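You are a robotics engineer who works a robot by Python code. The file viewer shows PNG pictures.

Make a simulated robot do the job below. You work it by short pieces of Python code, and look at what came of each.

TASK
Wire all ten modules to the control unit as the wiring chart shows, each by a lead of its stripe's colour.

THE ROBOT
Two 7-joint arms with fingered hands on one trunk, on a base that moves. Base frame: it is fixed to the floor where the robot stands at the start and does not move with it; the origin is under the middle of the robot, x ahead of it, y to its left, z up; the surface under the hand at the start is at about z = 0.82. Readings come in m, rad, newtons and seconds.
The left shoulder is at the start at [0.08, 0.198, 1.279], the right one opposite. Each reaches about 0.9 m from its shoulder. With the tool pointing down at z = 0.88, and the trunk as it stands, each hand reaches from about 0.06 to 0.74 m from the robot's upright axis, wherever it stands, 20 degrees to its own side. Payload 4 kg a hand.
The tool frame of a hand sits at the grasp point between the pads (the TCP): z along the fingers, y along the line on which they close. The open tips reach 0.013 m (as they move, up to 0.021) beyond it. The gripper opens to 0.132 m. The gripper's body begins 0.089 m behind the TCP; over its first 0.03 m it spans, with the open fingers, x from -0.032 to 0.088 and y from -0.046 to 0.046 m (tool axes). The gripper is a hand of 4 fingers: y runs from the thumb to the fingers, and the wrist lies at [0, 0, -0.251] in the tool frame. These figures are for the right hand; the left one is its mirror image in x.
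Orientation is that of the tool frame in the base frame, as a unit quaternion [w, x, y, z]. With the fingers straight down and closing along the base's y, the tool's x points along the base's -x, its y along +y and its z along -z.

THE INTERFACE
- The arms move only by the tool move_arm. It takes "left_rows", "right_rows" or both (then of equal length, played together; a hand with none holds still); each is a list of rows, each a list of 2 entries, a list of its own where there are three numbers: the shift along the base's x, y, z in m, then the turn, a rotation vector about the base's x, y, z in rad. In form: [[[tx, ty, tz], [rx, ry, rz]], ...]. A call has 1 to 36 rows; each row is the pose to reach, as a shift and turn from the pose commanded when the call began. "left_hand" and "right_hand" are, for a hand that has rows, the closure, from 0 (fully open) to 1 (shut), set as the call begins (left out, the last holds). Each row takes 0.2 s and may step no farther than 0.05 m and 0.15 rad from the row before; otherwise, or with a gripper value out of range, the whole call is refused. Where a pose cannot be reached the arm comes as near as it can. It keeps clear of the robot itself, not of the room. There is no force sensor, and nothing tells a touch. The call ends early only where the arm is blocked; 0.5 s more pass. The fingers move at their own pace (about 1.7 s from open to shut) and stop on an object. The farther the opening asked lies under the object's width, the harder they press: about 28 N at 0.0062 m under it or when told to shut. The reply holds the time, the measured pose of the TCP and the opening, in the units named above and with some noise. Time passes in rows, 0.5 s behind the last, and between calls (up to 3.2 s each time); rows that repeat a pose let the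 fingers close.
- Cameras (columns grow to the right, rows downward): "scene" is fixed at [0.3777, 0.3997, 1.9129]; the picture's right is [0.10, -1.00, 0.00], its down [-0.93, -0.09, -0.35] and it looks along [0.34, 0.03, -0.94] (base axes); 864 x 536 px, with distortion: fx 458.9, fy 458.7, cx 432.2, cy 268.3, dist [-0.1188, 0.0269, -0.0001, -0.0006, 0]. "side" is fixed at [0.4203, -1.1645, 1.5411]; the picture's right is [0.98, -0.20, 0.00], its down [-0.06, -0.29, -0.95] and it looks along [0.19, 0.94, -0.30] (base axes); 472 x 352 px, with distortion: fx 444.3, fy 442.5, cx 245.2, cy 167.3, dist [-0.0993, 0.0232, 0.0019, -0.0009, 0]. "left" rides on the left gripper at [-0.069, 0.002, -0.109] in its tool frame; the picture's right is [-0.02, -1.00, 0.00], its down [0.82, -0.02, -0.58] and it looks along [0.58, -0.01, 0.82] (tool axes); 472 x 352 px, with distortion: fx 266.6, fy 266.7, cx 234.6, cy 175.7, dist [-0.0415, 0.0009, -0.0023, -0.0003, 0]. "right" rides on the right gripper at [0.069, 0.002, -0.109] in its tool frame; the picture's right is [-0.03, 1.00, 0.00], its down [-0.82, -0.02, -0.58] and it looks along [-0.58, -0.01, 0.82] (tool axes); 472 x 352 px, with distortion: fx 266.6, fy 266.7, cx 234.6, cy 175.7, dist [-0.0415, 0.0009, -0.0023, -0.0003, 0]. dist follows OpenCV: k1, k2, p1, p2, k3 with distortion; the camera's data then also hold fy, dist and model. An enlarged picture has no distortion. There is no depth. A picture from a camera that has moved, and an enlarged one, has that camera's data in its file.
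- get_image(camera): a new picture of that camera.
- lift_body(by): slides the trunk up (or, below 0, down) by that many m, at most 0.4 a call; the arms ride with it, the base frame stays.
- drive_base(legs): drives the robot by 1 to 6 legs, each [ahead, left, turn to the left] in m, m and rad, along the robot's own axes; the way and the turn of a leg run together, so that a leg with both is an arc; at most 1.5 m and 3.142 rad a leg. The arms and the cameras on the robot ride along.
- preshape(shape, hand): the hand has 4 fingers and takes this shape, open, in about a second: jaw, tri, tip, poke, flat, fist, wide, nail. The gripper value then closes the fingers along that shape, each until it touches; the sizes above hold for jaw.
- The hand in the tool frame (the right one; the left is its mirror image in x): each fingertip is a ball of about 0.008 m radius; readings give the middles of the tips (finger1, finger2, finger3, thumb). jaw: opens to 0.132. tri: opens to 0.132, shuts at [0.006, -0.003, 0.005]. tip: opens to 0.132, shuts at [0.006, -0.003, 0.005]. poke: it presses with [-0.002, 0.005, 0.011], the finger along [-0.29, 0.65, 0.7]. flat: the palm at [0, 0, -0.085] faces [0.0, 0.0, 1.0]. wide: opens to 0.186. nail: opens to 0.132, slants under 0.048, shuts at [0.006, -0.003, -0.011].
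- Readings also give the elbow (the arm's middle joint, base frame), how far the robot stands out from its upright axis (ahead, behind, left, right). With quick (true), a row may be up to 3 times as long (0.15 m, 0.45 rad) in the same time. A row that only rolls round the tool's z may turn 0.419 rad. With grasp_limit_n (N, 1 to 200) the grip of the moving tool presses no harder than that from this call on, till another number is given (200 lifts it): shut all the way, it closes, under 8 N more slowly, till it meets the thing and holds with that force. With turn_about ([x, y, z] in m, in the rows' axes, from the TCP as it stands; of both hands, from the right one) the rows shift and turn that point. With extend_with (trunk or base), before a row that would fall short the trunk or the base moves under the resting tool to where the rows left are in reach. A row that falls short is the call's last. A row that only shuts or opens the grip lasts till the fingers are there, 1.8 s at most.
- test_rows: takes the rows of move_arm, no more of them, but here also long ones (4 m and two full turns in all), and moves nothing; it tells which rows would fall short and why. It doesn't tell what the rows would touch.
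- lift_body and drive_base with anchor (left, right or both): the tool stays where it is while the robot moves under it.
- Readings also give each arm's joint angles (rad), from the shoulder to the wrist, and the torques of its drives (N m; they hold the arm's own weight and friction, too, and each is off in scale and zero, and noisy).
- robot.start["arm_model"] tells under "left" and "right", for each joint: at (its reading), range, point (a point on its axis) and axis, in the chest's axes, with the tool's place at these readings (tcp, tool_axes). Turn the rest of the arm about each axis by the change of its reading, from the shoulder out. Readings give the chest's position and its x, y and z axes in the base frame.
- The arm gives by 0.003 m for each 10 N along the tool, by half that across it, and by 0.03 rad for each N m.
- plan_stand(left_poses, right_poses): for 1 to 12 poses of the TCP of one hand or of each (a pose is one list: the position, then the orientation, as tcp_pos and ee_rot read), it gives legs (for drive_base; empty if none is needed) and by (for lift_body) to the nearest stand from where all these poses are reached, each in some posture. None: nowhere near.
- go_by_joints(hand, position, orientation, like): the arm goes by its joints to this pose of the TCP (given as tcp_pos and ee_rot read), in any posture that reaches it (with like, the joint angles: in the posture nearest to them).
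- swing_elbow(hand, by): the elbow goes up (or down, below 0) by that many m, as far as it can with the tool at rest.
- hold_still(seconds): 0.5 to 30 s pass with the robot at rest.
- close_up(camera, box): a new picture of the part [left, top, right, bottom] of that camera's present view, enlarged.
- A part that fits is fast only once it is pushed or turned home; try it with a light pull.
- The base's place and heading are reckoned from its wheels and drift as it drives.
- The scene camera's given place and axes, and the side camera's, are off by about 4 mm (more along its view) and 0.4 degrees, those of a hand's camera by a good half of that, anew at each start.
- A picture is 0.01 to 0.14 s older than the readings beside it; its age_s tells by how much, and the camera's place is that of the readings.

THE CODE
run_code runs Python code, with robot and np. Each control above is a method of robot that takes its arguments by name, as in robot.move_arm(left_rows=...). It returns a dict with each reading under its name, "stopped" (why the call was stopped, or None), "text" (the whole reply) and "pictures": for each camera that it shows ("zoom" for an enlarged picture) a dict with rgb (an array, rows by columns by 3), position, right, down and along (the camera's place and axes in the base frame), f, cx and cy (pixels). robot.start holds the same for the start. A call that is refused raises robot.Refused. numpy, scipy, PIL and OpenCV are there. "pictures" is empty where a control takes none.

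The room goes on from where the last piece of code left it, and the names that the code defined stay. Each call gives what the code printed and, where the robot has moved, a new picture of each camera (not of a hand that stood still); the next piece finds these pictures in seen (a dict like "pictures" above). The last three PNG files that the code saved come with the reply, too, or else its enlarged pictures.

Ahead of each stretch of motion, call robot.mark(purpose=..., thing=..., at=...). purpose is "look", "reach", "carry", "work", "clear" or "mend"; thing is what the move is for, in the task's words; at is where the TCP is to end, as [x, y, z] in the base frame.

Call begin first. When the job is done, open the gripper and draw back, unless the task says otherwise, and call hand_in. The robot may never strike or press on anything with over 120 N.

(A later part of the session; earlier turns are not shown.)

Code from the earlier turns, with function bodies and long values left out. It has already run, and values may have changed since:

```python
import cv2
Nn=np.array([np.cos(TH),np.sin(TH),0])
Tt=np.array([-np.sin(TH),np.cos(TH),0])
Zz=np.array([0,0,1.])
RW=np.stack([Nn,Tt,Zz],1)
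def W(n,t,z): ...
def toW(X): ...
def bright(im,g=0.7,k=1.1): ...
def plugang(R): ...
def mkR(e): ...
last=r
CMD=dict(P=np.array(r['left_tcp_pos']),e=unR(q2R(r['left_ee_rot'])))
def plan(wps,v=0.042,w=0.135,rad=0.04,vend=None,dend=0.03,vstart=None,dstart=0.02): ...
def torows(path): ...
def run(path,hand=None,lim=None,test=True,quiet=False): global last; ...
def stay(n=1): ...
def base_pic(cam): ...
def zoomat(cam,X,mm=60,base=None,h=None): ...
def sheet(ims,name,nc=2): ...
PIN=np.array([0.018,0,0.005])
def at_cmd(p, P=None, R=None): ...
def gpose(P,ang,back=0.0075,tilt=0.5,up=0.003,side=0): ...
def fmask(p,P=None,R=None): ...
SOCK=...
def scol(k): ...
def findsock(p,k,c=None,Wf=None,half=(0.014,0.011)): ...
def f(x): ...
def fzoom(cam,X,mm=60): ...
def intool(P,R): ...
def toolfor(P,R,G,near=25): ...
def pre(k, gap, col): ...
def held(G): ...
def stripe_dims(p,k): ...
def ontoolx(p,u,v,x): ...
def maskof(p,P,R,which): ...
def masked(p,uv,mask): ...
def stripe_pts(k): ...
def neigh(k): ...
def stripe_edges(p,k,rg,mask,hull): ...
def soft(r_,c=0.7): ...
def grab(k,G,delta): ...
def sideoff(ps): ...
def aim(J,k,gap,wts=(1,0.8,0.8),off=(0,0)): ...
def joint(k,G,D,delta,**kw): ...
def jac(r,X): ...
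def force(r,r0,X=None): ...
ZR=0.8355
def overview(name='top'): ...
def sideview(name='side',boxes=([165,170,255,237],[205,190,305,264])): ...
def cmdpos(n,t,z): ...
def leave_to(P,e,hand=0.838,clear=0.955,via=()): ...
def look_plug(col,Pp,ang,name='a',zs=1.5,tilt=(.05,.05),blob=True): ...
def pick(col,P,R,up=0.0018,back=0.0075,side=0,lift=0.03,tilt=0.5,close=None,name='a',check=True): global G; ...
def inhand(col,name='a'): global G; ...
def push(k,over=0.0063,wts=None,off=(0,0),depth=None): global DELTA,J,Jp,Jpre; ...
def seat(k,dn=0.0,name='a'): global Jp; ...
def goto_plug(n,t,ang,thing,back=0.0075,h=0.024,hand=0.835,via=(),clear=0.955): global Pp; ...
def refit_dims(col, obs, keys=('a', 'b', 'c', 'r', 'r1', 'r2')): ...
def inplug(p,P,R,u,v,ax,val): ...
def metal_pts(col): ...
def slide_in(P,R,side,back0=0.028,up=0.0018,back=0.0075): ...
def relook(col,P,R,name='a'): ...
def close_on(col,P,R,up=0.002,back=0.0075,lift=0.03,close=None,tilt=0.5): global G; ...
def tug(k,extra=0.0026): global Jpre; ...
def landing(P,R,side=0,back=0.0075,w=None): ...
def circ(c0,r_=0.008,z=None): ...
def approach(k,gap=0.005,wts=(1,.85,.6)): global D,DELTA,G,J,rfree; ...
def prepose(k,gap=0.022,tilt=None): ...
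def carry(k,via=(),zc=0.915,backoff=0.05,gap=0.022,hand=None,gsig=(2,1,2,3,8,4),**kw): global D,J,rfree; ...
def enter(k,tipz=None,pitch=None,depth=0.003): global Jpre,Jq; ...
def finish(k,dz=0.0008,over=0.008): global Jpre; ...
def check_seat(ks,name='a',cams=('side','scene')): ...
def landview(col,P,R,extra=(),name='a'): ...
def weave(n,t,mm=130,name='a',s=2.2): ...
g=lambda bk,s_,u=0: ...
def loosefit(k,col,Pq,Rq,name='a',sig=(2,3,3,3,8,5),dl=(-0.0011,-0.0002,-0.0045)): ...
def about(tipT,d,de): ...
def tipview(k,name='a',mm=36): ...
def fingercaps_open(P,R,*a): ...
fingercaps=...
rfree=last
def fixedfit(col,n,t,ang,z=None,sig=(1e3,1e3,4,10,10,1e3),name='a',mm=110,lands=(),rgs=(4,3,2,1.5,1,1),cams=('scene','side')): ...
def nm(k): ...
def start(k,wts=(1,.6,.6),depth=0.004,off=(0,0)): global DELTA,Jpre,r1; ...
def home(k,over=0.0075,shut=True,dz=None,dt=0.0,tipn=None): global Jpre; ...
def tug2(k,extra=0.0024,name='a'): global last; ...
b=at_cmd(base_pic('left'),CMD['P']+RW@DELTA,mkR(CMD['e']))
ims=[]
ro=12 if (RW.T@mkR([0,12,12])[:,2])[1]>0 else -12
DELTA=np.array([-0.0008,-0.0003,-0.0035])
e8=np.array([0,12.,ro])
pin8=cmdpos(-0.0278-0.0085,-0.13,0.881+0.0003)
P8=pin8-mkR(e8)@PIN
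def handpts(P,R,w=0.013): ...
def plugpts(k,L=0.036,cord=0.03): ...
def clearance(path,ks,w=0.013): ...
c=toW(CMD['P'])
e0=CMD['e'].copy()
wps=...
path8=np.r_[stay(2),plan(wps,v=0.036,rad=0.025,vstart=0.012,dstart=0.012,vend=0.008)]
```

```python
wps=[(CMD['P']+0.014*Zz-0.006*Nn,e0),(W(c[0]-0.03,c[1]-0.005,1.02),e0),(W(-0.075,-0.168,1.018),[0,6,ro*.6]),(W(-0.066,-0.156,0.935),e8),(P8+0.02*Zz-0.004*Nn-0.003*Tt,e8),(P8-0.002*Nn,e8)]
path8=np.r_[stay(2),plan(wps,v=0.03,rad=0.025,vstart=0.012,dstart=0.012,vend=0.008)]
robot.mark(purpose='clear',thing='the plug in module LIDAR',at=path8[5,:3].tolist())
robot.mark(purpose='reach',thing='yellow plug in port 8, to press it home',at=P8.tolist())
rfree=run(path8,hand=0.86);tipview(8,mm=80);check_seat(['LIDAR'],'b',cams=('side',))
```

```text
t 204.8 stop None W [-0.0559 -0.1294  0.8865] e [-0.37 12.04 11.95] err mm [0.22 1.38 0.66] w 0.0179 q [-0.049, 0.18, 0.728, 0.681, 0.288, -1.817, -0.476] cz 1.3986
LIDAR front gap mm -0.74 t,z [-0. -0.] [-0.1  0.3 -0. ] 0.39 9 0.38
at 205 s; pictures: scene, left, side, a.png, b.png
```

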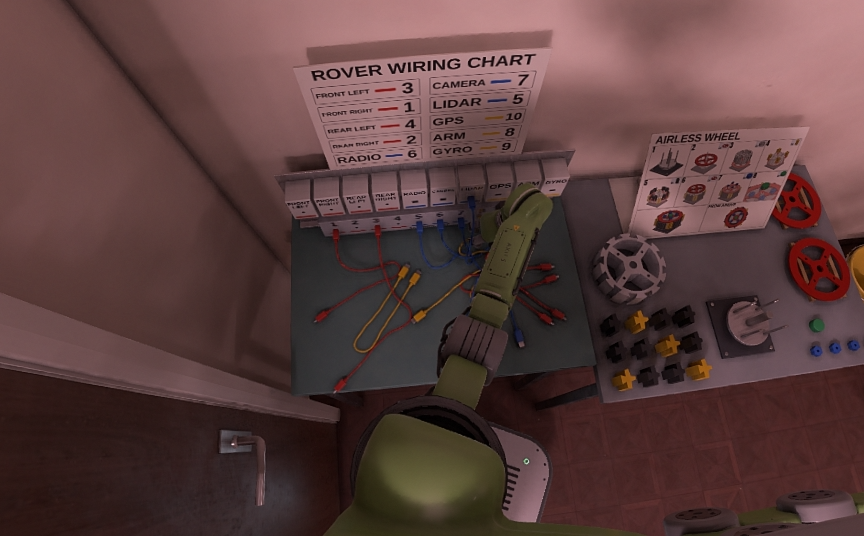

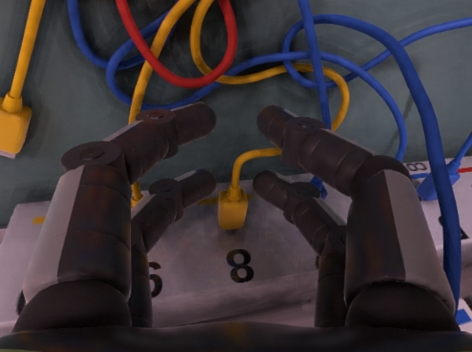

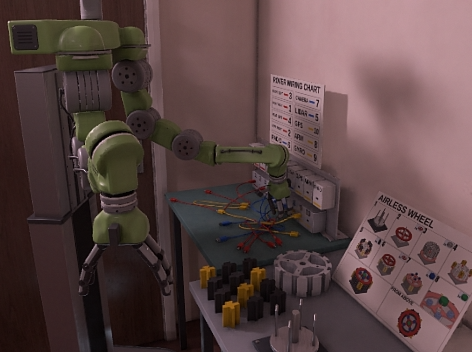

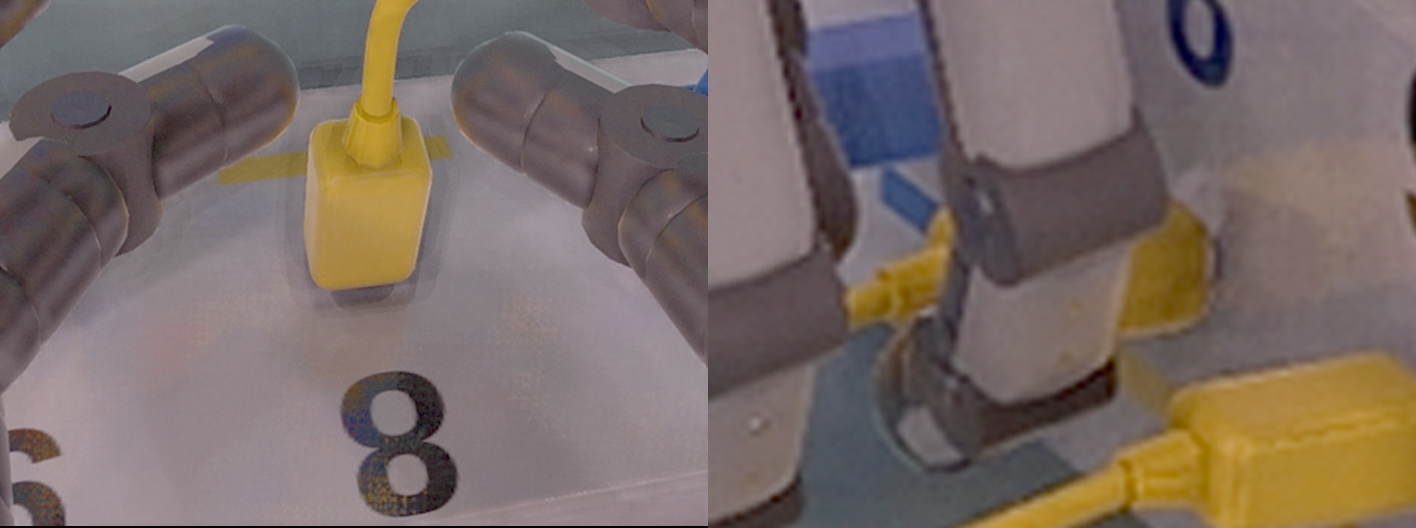

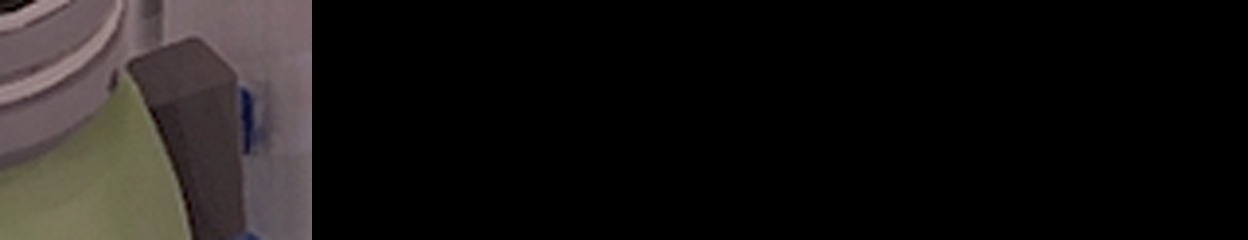

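```python
A=CMD['P']+0.0105*Nn-0.0005*Tt+0.0005*Zz
robot.mark(purpose='work',thing='press the plug home in port 8',at=(A+0.001*Nn).tolist())
rfree=run(plan([(A,e8)],v=0.006),quiet=True)
r=run(np.r_[stay(3),[np.r_[A+0.0085*u*Nn,e8+[0,0.4*u,0]] for u in (1/3,2/3,1)]],hand=1.0);print(force(r,rfree),r['left_fingertips']);tipview(8,mm=60)
```

```text
t 207.8 stop None W [-0.0454 -0.1292  0.8847] e [-0.13 11.95 11.93] err mm [-8.25  2.02 -1.64] w 0.0001 q [-0.035, 0.262, 0.67, 0.627, 0.272, -1.778, -0.496] cz 1.4003
(array([16.5,  1.3, -0.5]), 2.2) [[-0.0183, 0.0051, 0.0056], [0.0175, 0.0134, 0.0057], [0.0185, -0.0115, 0.0042], [-0.0186, -0.0043, 0.0057]]
at 208 s; pictures: scene, left, side, a.png
```

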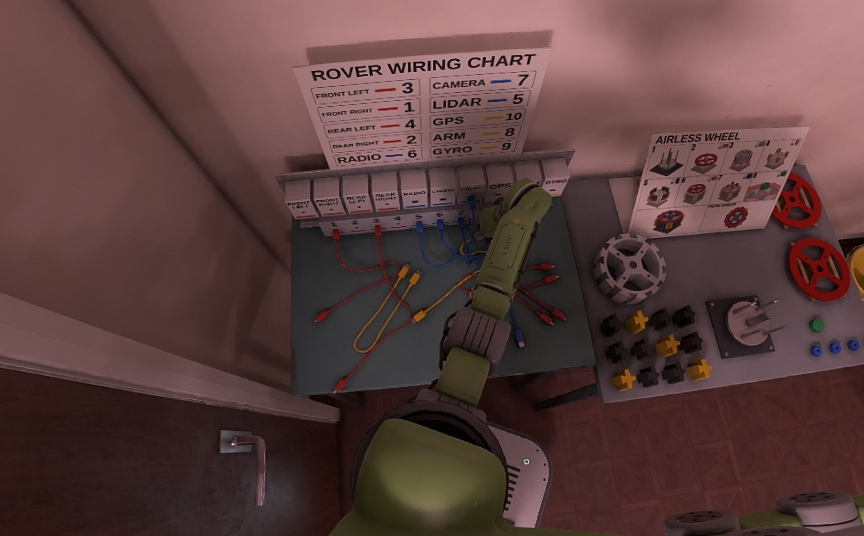

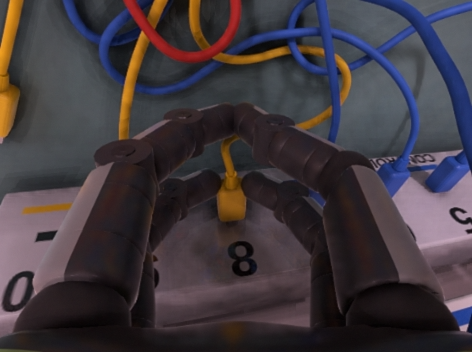

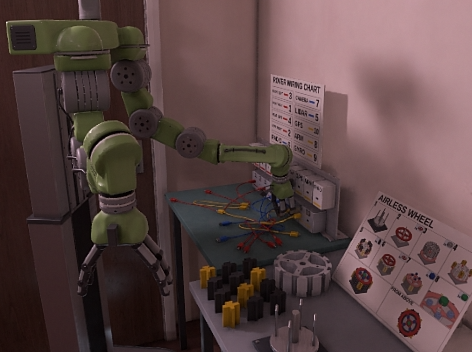

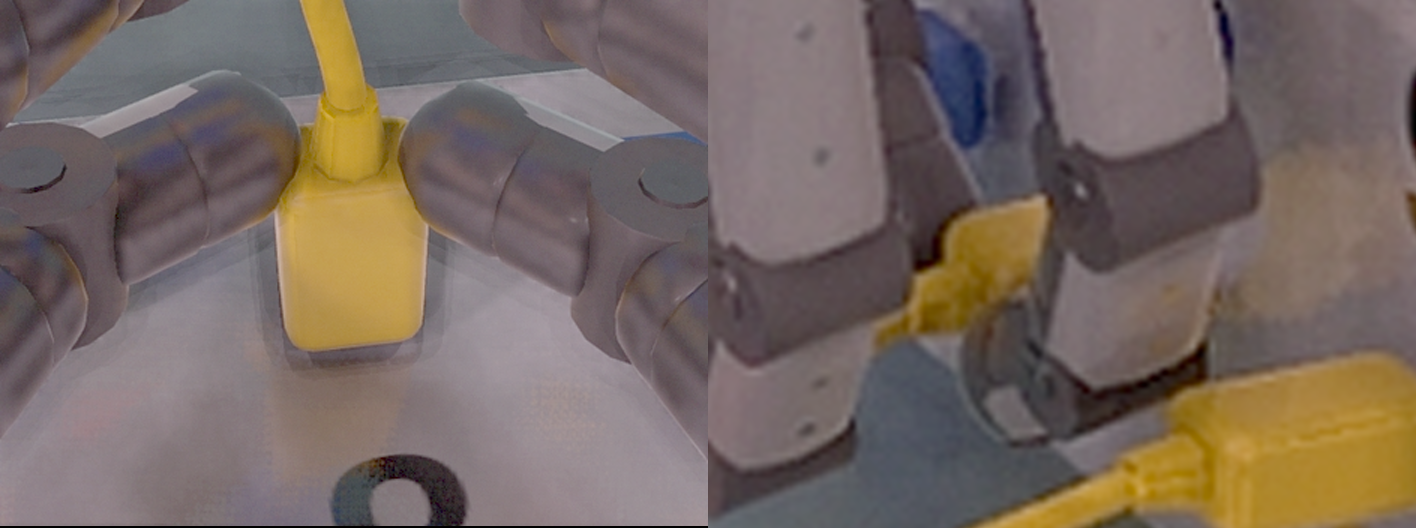

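```python
tug2(8,extra=0.0022,name='b')
Pp=cmdpos(-0.058,-0.246,ZR+0.0062);Pg,eg=gpose(Pp,-38,up=0.0018,back=0.0075);c=toW(CMD['P']);e0=CMD['e'].copy()
wps=[(CMD['P']+RW@np.array([-0.006,-0.003,0.016]),e0),(W(-0.075,-0.16,0.93),e0),(W(-0.085,-0.225,0.925),[-30,3,3]),(Pg+0.026*Zz,eg)]
path=np.r_[stay(2),plan(wps,v=0.036,rad=0.03,vstart=0.012,dstart=0.012,vend=0.012)];print(len(path),clearance(path[3:],['LIDAR',9,7],0.019))
robot.mark(purpose='clear',thing='the plug in port 8',at=path[5,:3].tolist())
robot.mark(purpose='reach',thing='yellow plug lying under port 10',at=Pg.tolist())
run(path,hand=0.835);Py,Ry=look_plug('y',Pp,-36);check_seat([8,9,'LIDAR'],'b')
```

```text
t 209.1 stop None W [-0.0469 -0.13    0.886 ] e [-0.14 12.08 12.05] err mm [-0.61  1.2  -0.34] w 0.0001 q [-0.04, 0.23, 0.695, 0.646, 0.278, -1.794, -0.487] cz 1.3991
pull 9.1 (array([-3. ,  0.2,  4.3]), 3.2)
14 {'LIDAR': (np.float64(7.3), 1), 9: (np.float64(-0.6), 10), 7: (np.float64(20.5), 0)}
t 212.9 stop None W [-0.0774 -0.2286  0.8784] e [-38.11   0.7    0.05] err mm [-0.11  1.41  0.56] w 0.0212 q [-0.099, 0.459, 0.536, 0.506, 0.562, -1.796, -1.126] cz 1.3991
plug [-0.058  -0.2434  0.8465] [-33.85   0.     0.  ] {'med': 0.35, 'n': 137, 'sd': [0.15, 0.11, 0.25, 0.05, 0.05, 0.13]}
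8 front gap mm 0.01 t,z [-0.7 -0.1] [ 2.4  0.  -0. ] 0.23 112 0.17
9 front gap mm 0.03 t,z [-0.2 -0. ] [ 1.   0.2 -0.7] 0.21 130 0.13
LIDAR front gap mm -0.24 t,z [-0.  0.] [-0.6 -1.6 -2. ] 0.3 110 0.19
at 213 s; pictures: scene, left, side, a.png, b.png
```

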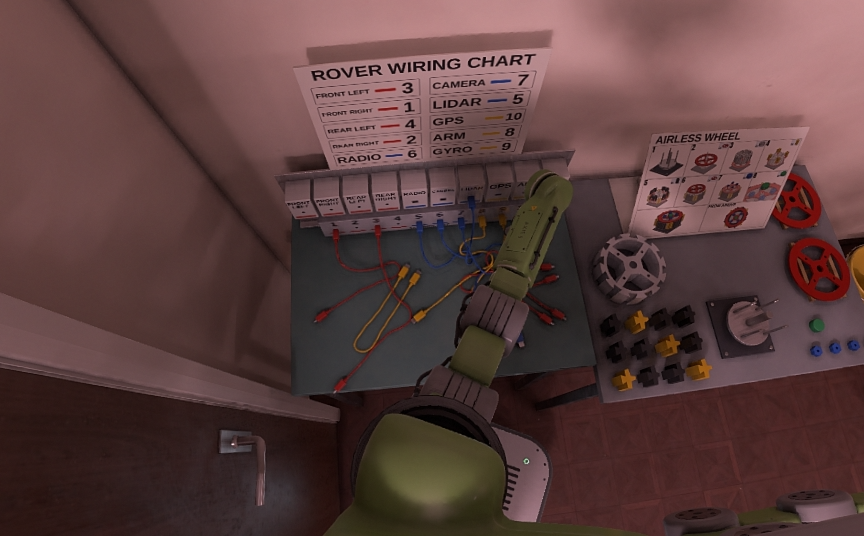

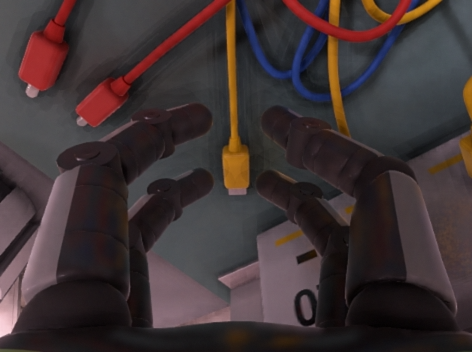

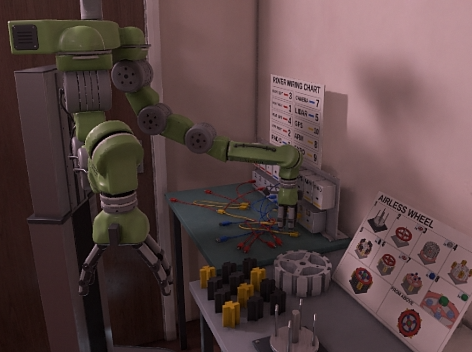

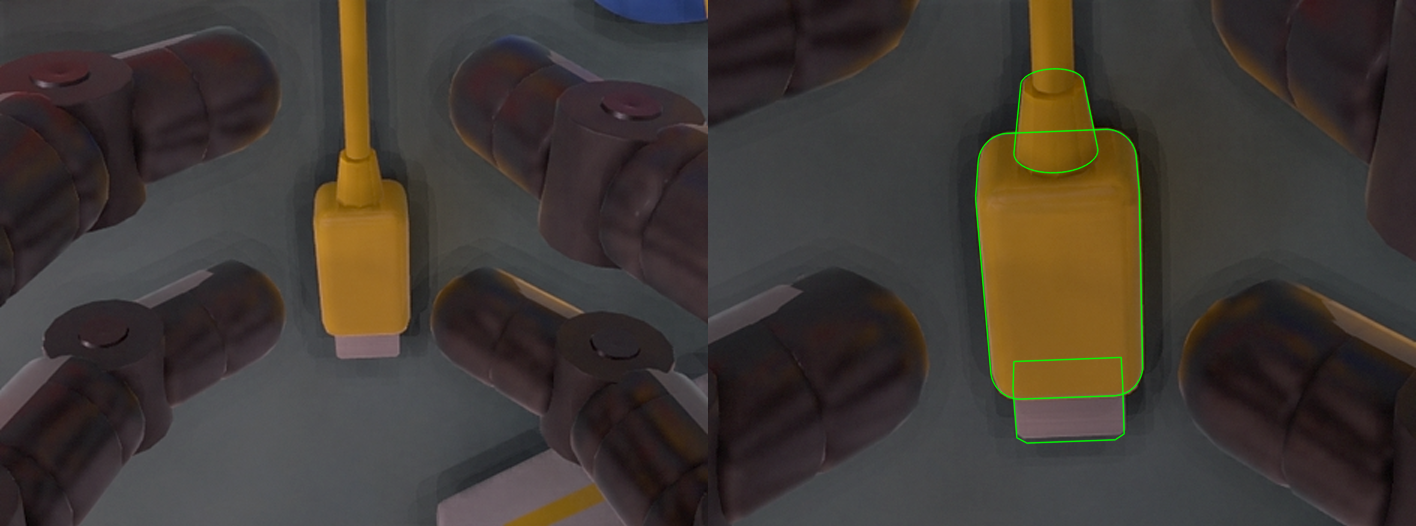

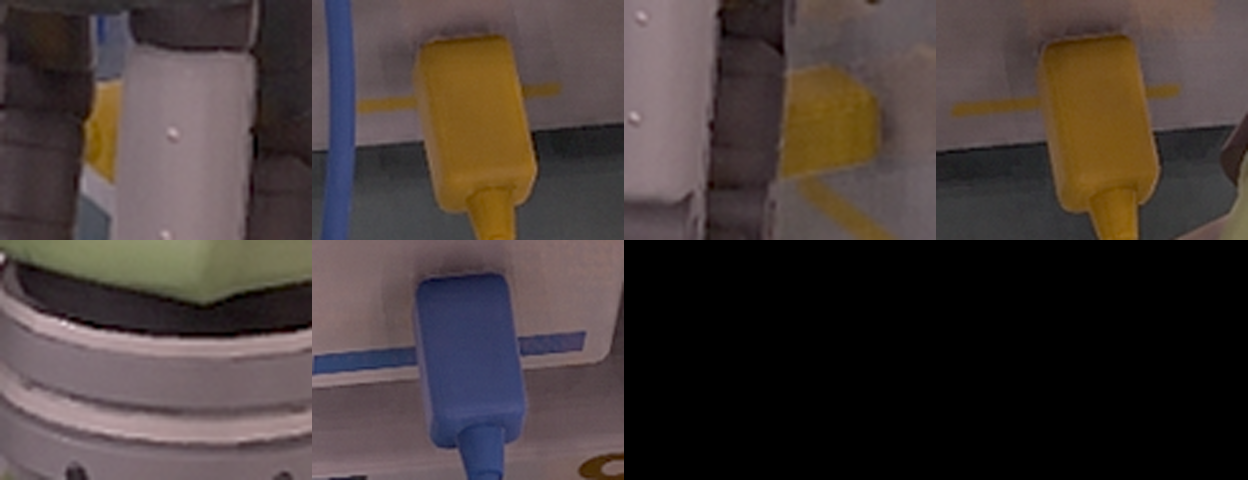

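```python
robot.mark(purpose='reach',thing='yellow plug lying under port 10',at=gpose(Py,-35,up=0.0018)[0].tolist())
Pg,eg=gpose(Py,-35,back=0.0065,up=0.0016);r0=last
r=run(plan([(Pg+0.014*Zz,eg),(Pg,eg)],v=0.009,vend=0.006,dend=0.006,rad=0.006),quiet=True);print('down',force(r,r0,Pg))
Py,Ry=relook('y',Py,Ry)
```

```text
down (array([-0.5, -0.5, -3.1]), 2.8)
pinch in plug [-6.61  0.01  3.52] [-0.0579 -0.2434  0.8445] [-33.7  -0.8  -0.1] {'med': 0.27, 'n': 132, 'sd': [0.2, 0.14, 0.31, 0.27, 0.61, 0.14]}
at 215 s; pictures: scene, left, side, a.png
```

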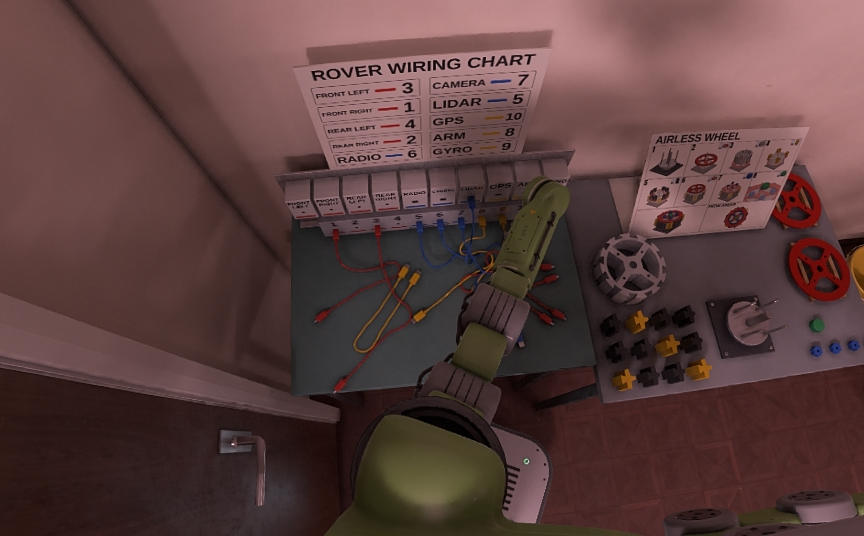

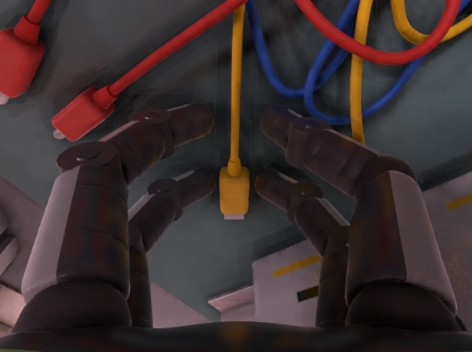

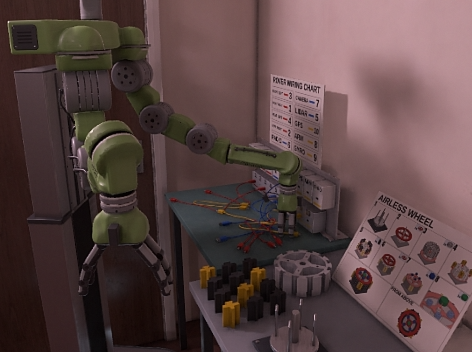

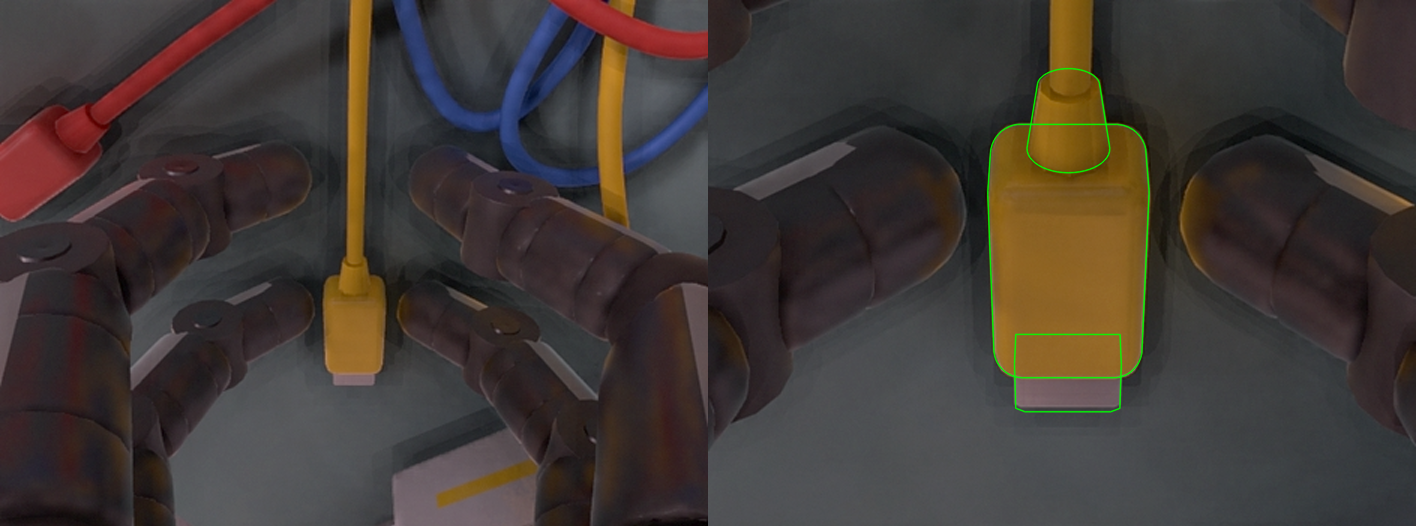

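```python
P0_=CMD['P'].copy();e0=CMD['e'].copy();Gy=mkR(e0).T@(Py-P0_)
Pt_=W(-0.072,-0.301,toW(Py)[2]);et=np.array([-58,0.5,0]);Pe=Pt_-mkR(et)@Gy+0.0003*Zz
robot.mark(purpose='carry',thing='yellow plug out from under port 10',at=Pe.tolist())
path=np.r_[stay(2),plan([(P0_+0.013*Zz-0.008*Tt,e0+[-3,0,0]),(Pe+0.012*Zz+0.004*Tt,et),(Pe,et)],v=0.02,rad=0.01,vend=0.008,dend=0.01)]
run(path,hand=0.935);sideview()
```

```text
t 216.9 stop None W [-0.0843 -0.2792  0.8551] e [-57.81   0.47   0.08] err mm [0.87 1.   1.86] w 0.009 q [-0.18, 0.723, 0.244, 0.389, 0.482, -1.607, -1.471] cz 1.3989
at 217 s; pictures: scene, left, side, side.png
```

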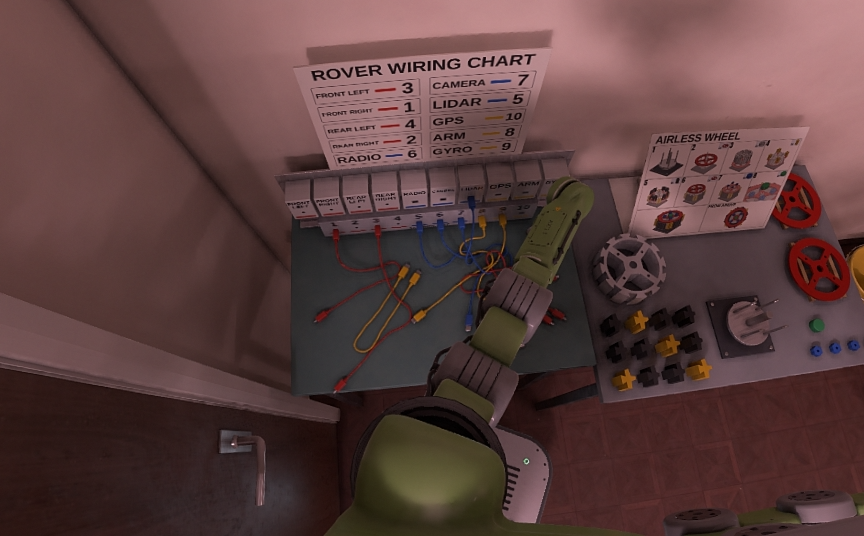

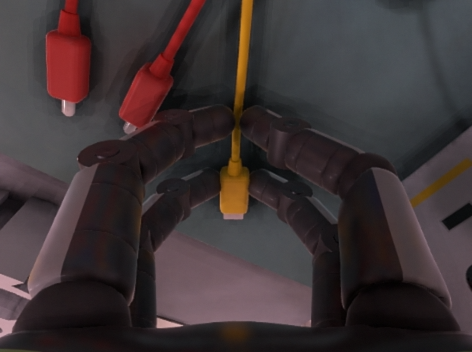

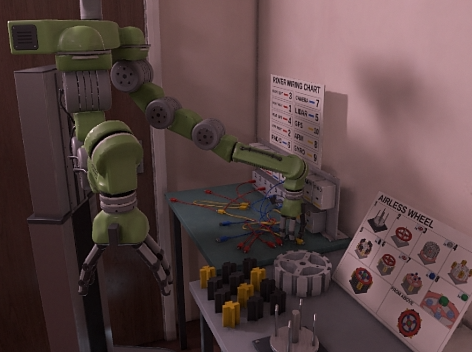

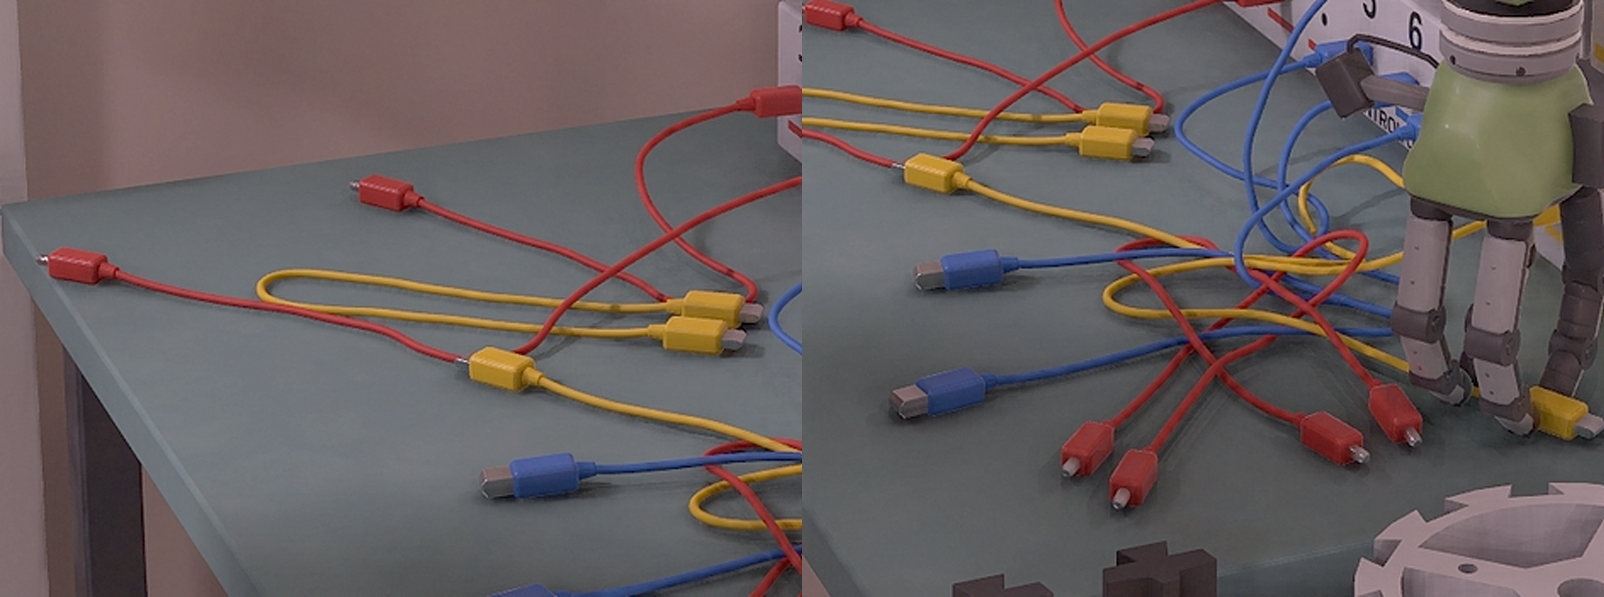

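```python
P1,R1_=fixedfit('y',-0.132,0.05,-35,sig=(1e3,1e3,1,2,2,1e3),name='b',lands=[(0.0075,-0.002)],mm=150)
n_,t_,_=toW(P1);Pp=cmdpos(n_,t_,ZR+0.0065);a_=plugang(R1_)[0];Pg,eg=gpose(Pp,a_,up=0.0018,back=0.0075);c=toW(CMD['P']);e0=CMD['e'].copy()
wps=[(CMD['P']+0.025*Zz,e0),(W(-0.125,-0.22,1.0),e0+[6,0,0]),(W(-0.15,-0.08,1.02),[-42,0.5,0]),(W(-0.158,0.07,0.99),eg),(Pg+0.06*Zz,eg),(Pg+0.026*Zz,eg)]
path=np.r_[stay(1),plan(wps,rad=0.06,vstart=0.014,dstart=0.012,vend=0.015)];print(len(path))
robot.mark(purpose='clear',thing='the shifted yellow plug',at=path[4,:3].tolist())
robot.mark(purpose='reach',thing='yellow plug for module GPS',at=Pg.tolist())
run(path,hand=0.84);Py,Ry=look_plug('y',Pp,a_);landview('y',Py,Ry,name='c')
```

```text
[-0.1346  0.0501  0.8428] [-36.6  -0.1  -0.9] {'med': 0.19, 'n': 141, 'sd': [0.12, 0.08, 0.21, 1.28, 0.95, 0.44]}
20
t 221.4 stop None W [-0.155   0.0674  0.8783] e [-36.47   0.5   -0.12] err mm [-0.69  1.87  0.16] w 0.0192 q [0.489, -0.312, 0.937, 1.077, 0.721, -2.094, -1.532] cz 1.4013
plug [-0.134   0.0514  0.8469] [-37.34   0.    -0.01] {'med': 0.41, 'n': 136, 'sd': [0.16, 0.11, 0.26, 0.05, 0.05, 0.13]}
at 221 s; pictures: scene, left, side, b.png, a.png, c.png
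```

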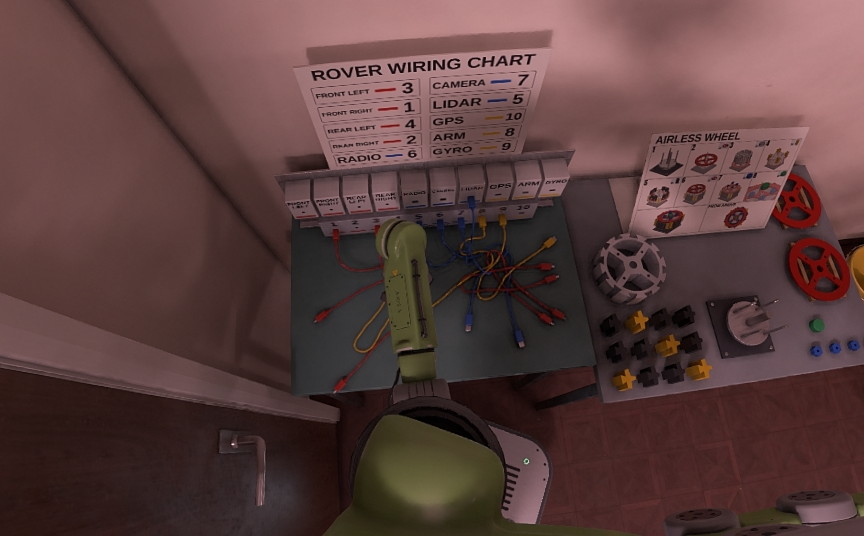

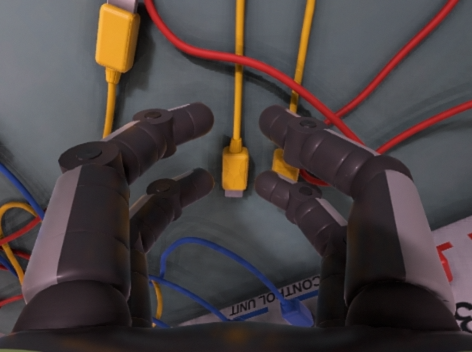

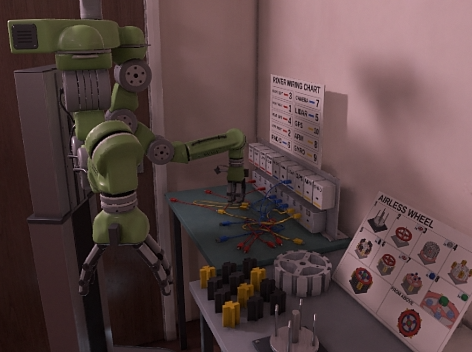

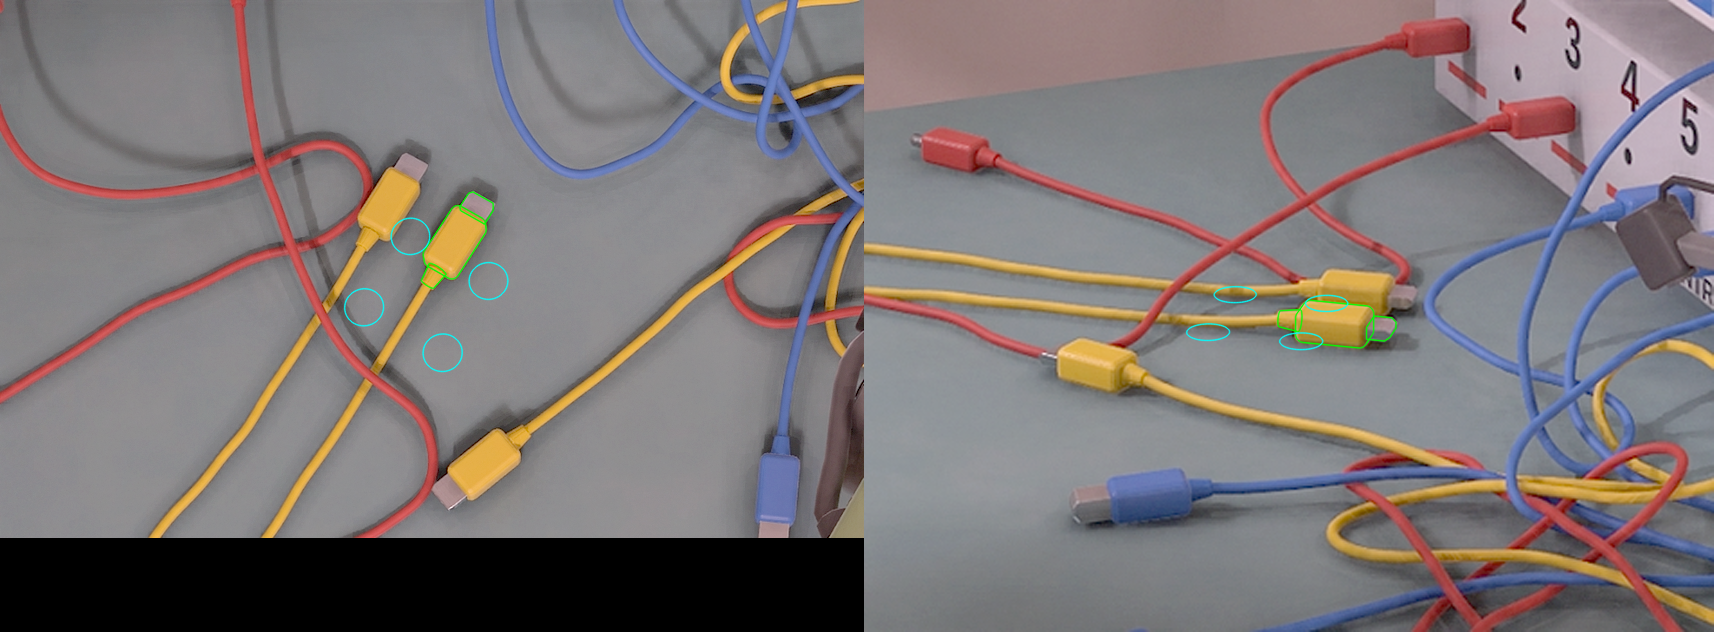

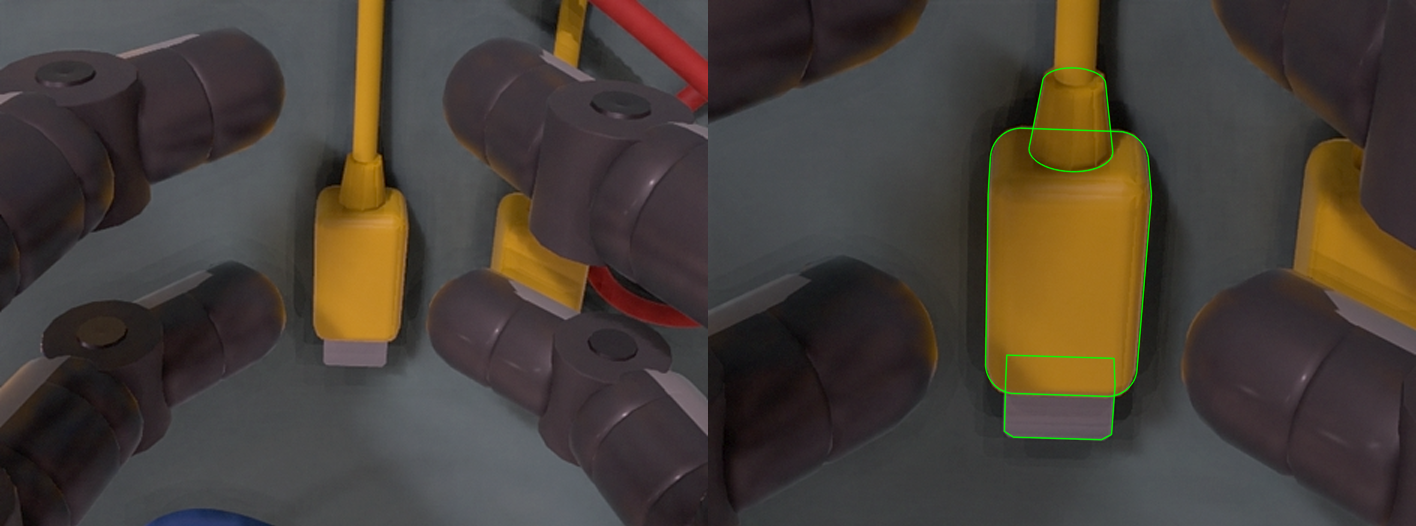

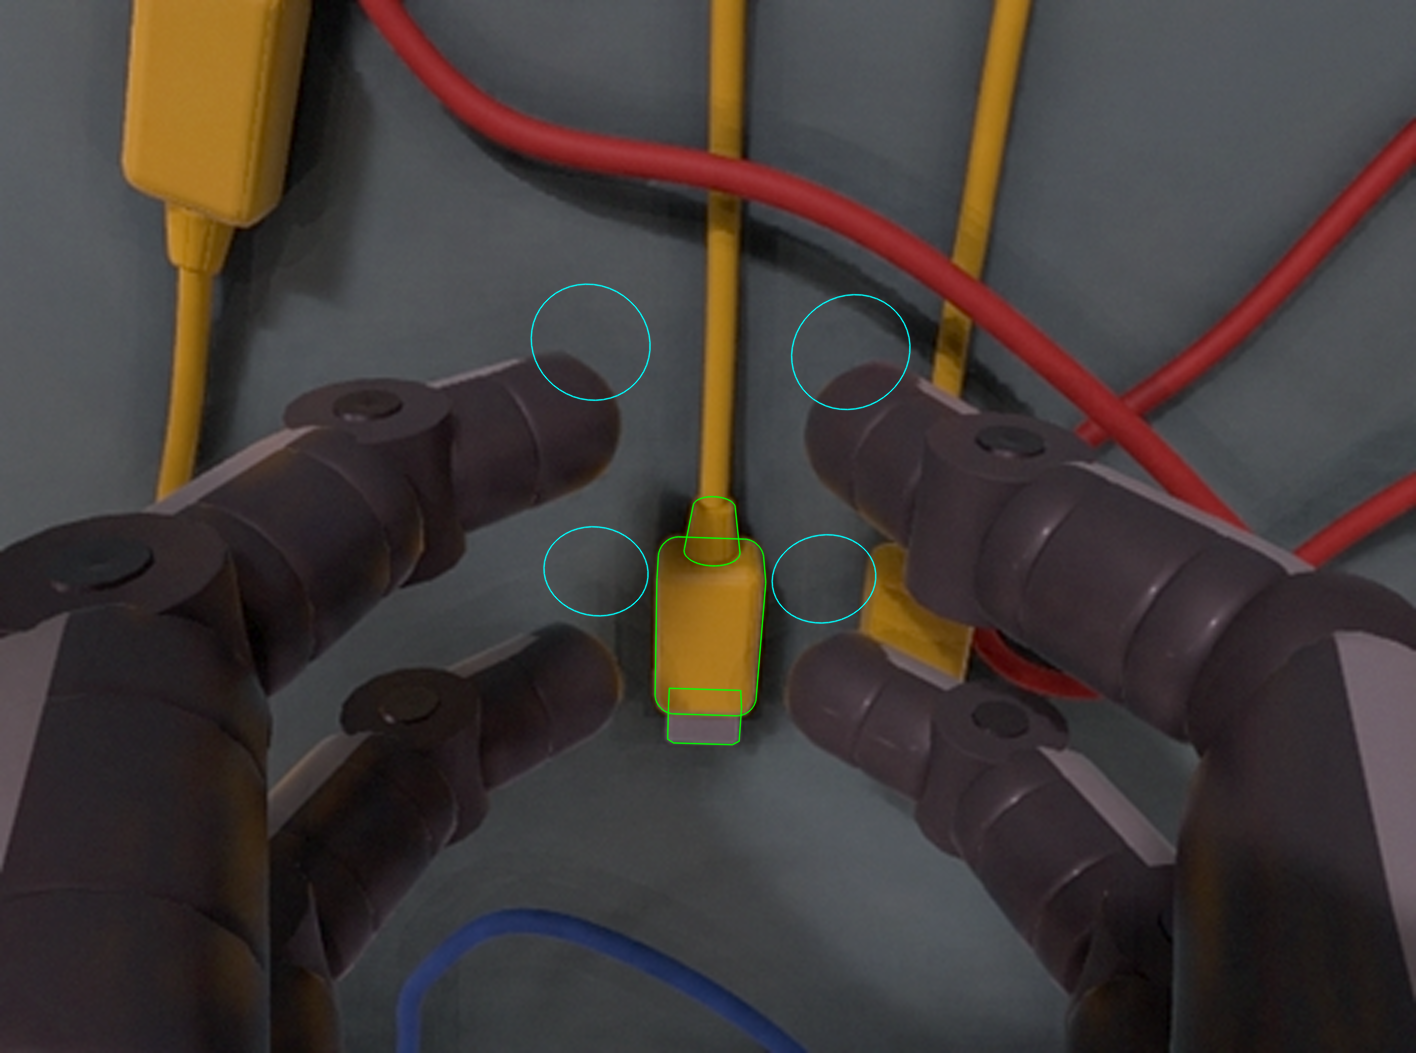

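```python
Pg,eg=gpose(Py,-37,back=0.0075,up=0.0008,side=-0.001);r0=last
r=run(plan([(Pg+0.014*Zz,eg),(Pg,eg)],v=0.009,vend=0.005,dend=0.006,rad=0.006),quiet=True);print('down',force(r,r0,Pg))
Py,Ry=relook('y',Py,Ry,name='b');pin=Ry.T@(CMD['P']+mkR(CMD['e'])@PIN-Py)*1e3
if pin[2]<3.4 and abs(pin[0]+7.5)<2.5 and abs(pin[1])<2.5:
    robot.mark(purpose='carry',thing='yellow plug to module GPS',at=(CMD['P']+0.02*Zz).tolist())
    close_on('y',Py,Ry,up=min(0.0022,pin[2]*1e-3),lift=0.02);inhand('y')
```

```text
down (array([ 1.1,  0. , -4. ]), 2.1)
pinch in plug [-8.14  0.95  3.79] [-0.1347  0.0493  0.8441] [-37.3   1.3   0.1] {'med': 0.42, 'n': 123, 'sd': [0.21, 0.16, 0.33, 0.28, 0.67, 0.15]}
at 223 s; pictures: scene, left, side, b.png
```

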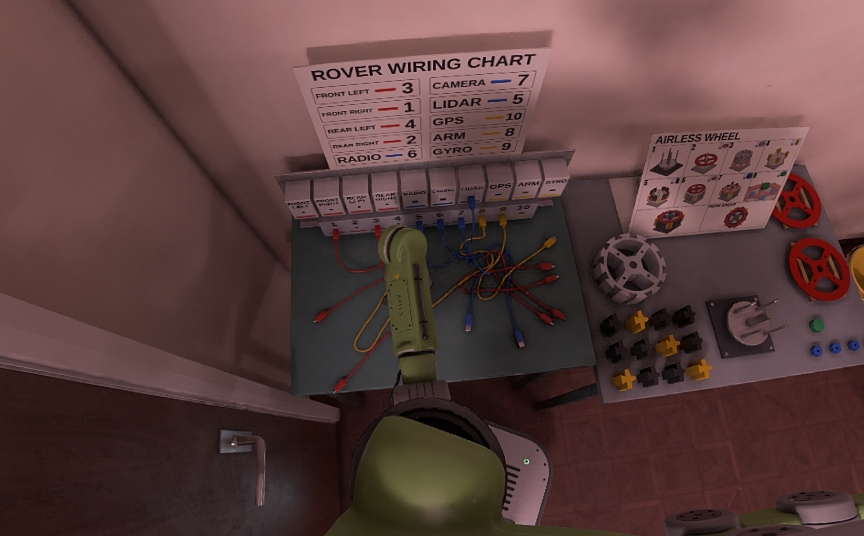

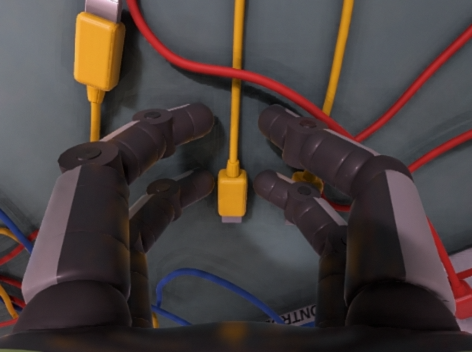

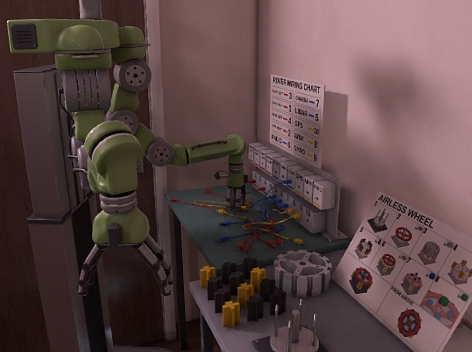

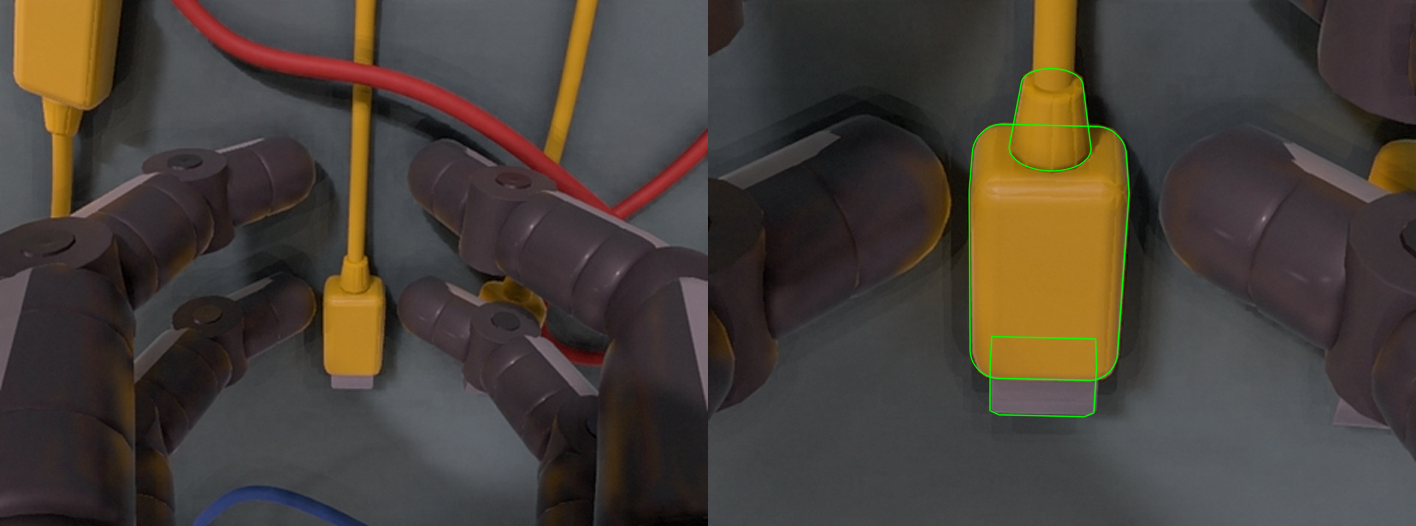

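```python
robot.mark(purpose='carry',thing='yellow plug to module GPS',at=(CMD['P']+0.02*Zz).tolist())
close_on('y',Py,Ry,up=0.0028,lift=0.02);inhand('y');sideview()
```

```text
t 224.6 stop None W [-0.1548  0.0669  0.8722] e [-37.53   0.31   0.19] err mm [0.17 2.08 0.41] w 0.008 q [0.485, -0.311, 0.922, 1.077, 0.707, -2.07, -1.559] cz 1.4012
G [26.32  0.13  9.55] ypr [-0.68  4.16 -0.33] {'med': 0.34, 'n': 80, 'sd': [0.35, 0.26, 0.57, 0.87, 1.36, 0.2]} [[-0.0178, 0.011, 0.0052], [0.0177, 0.0151, 0.0055], [0.018, -0.0142, 0.0057], [-0.0185, -0.0124, 0.0049]]
at 225 s; pictures: scene, left, side, a.png, side.png
```

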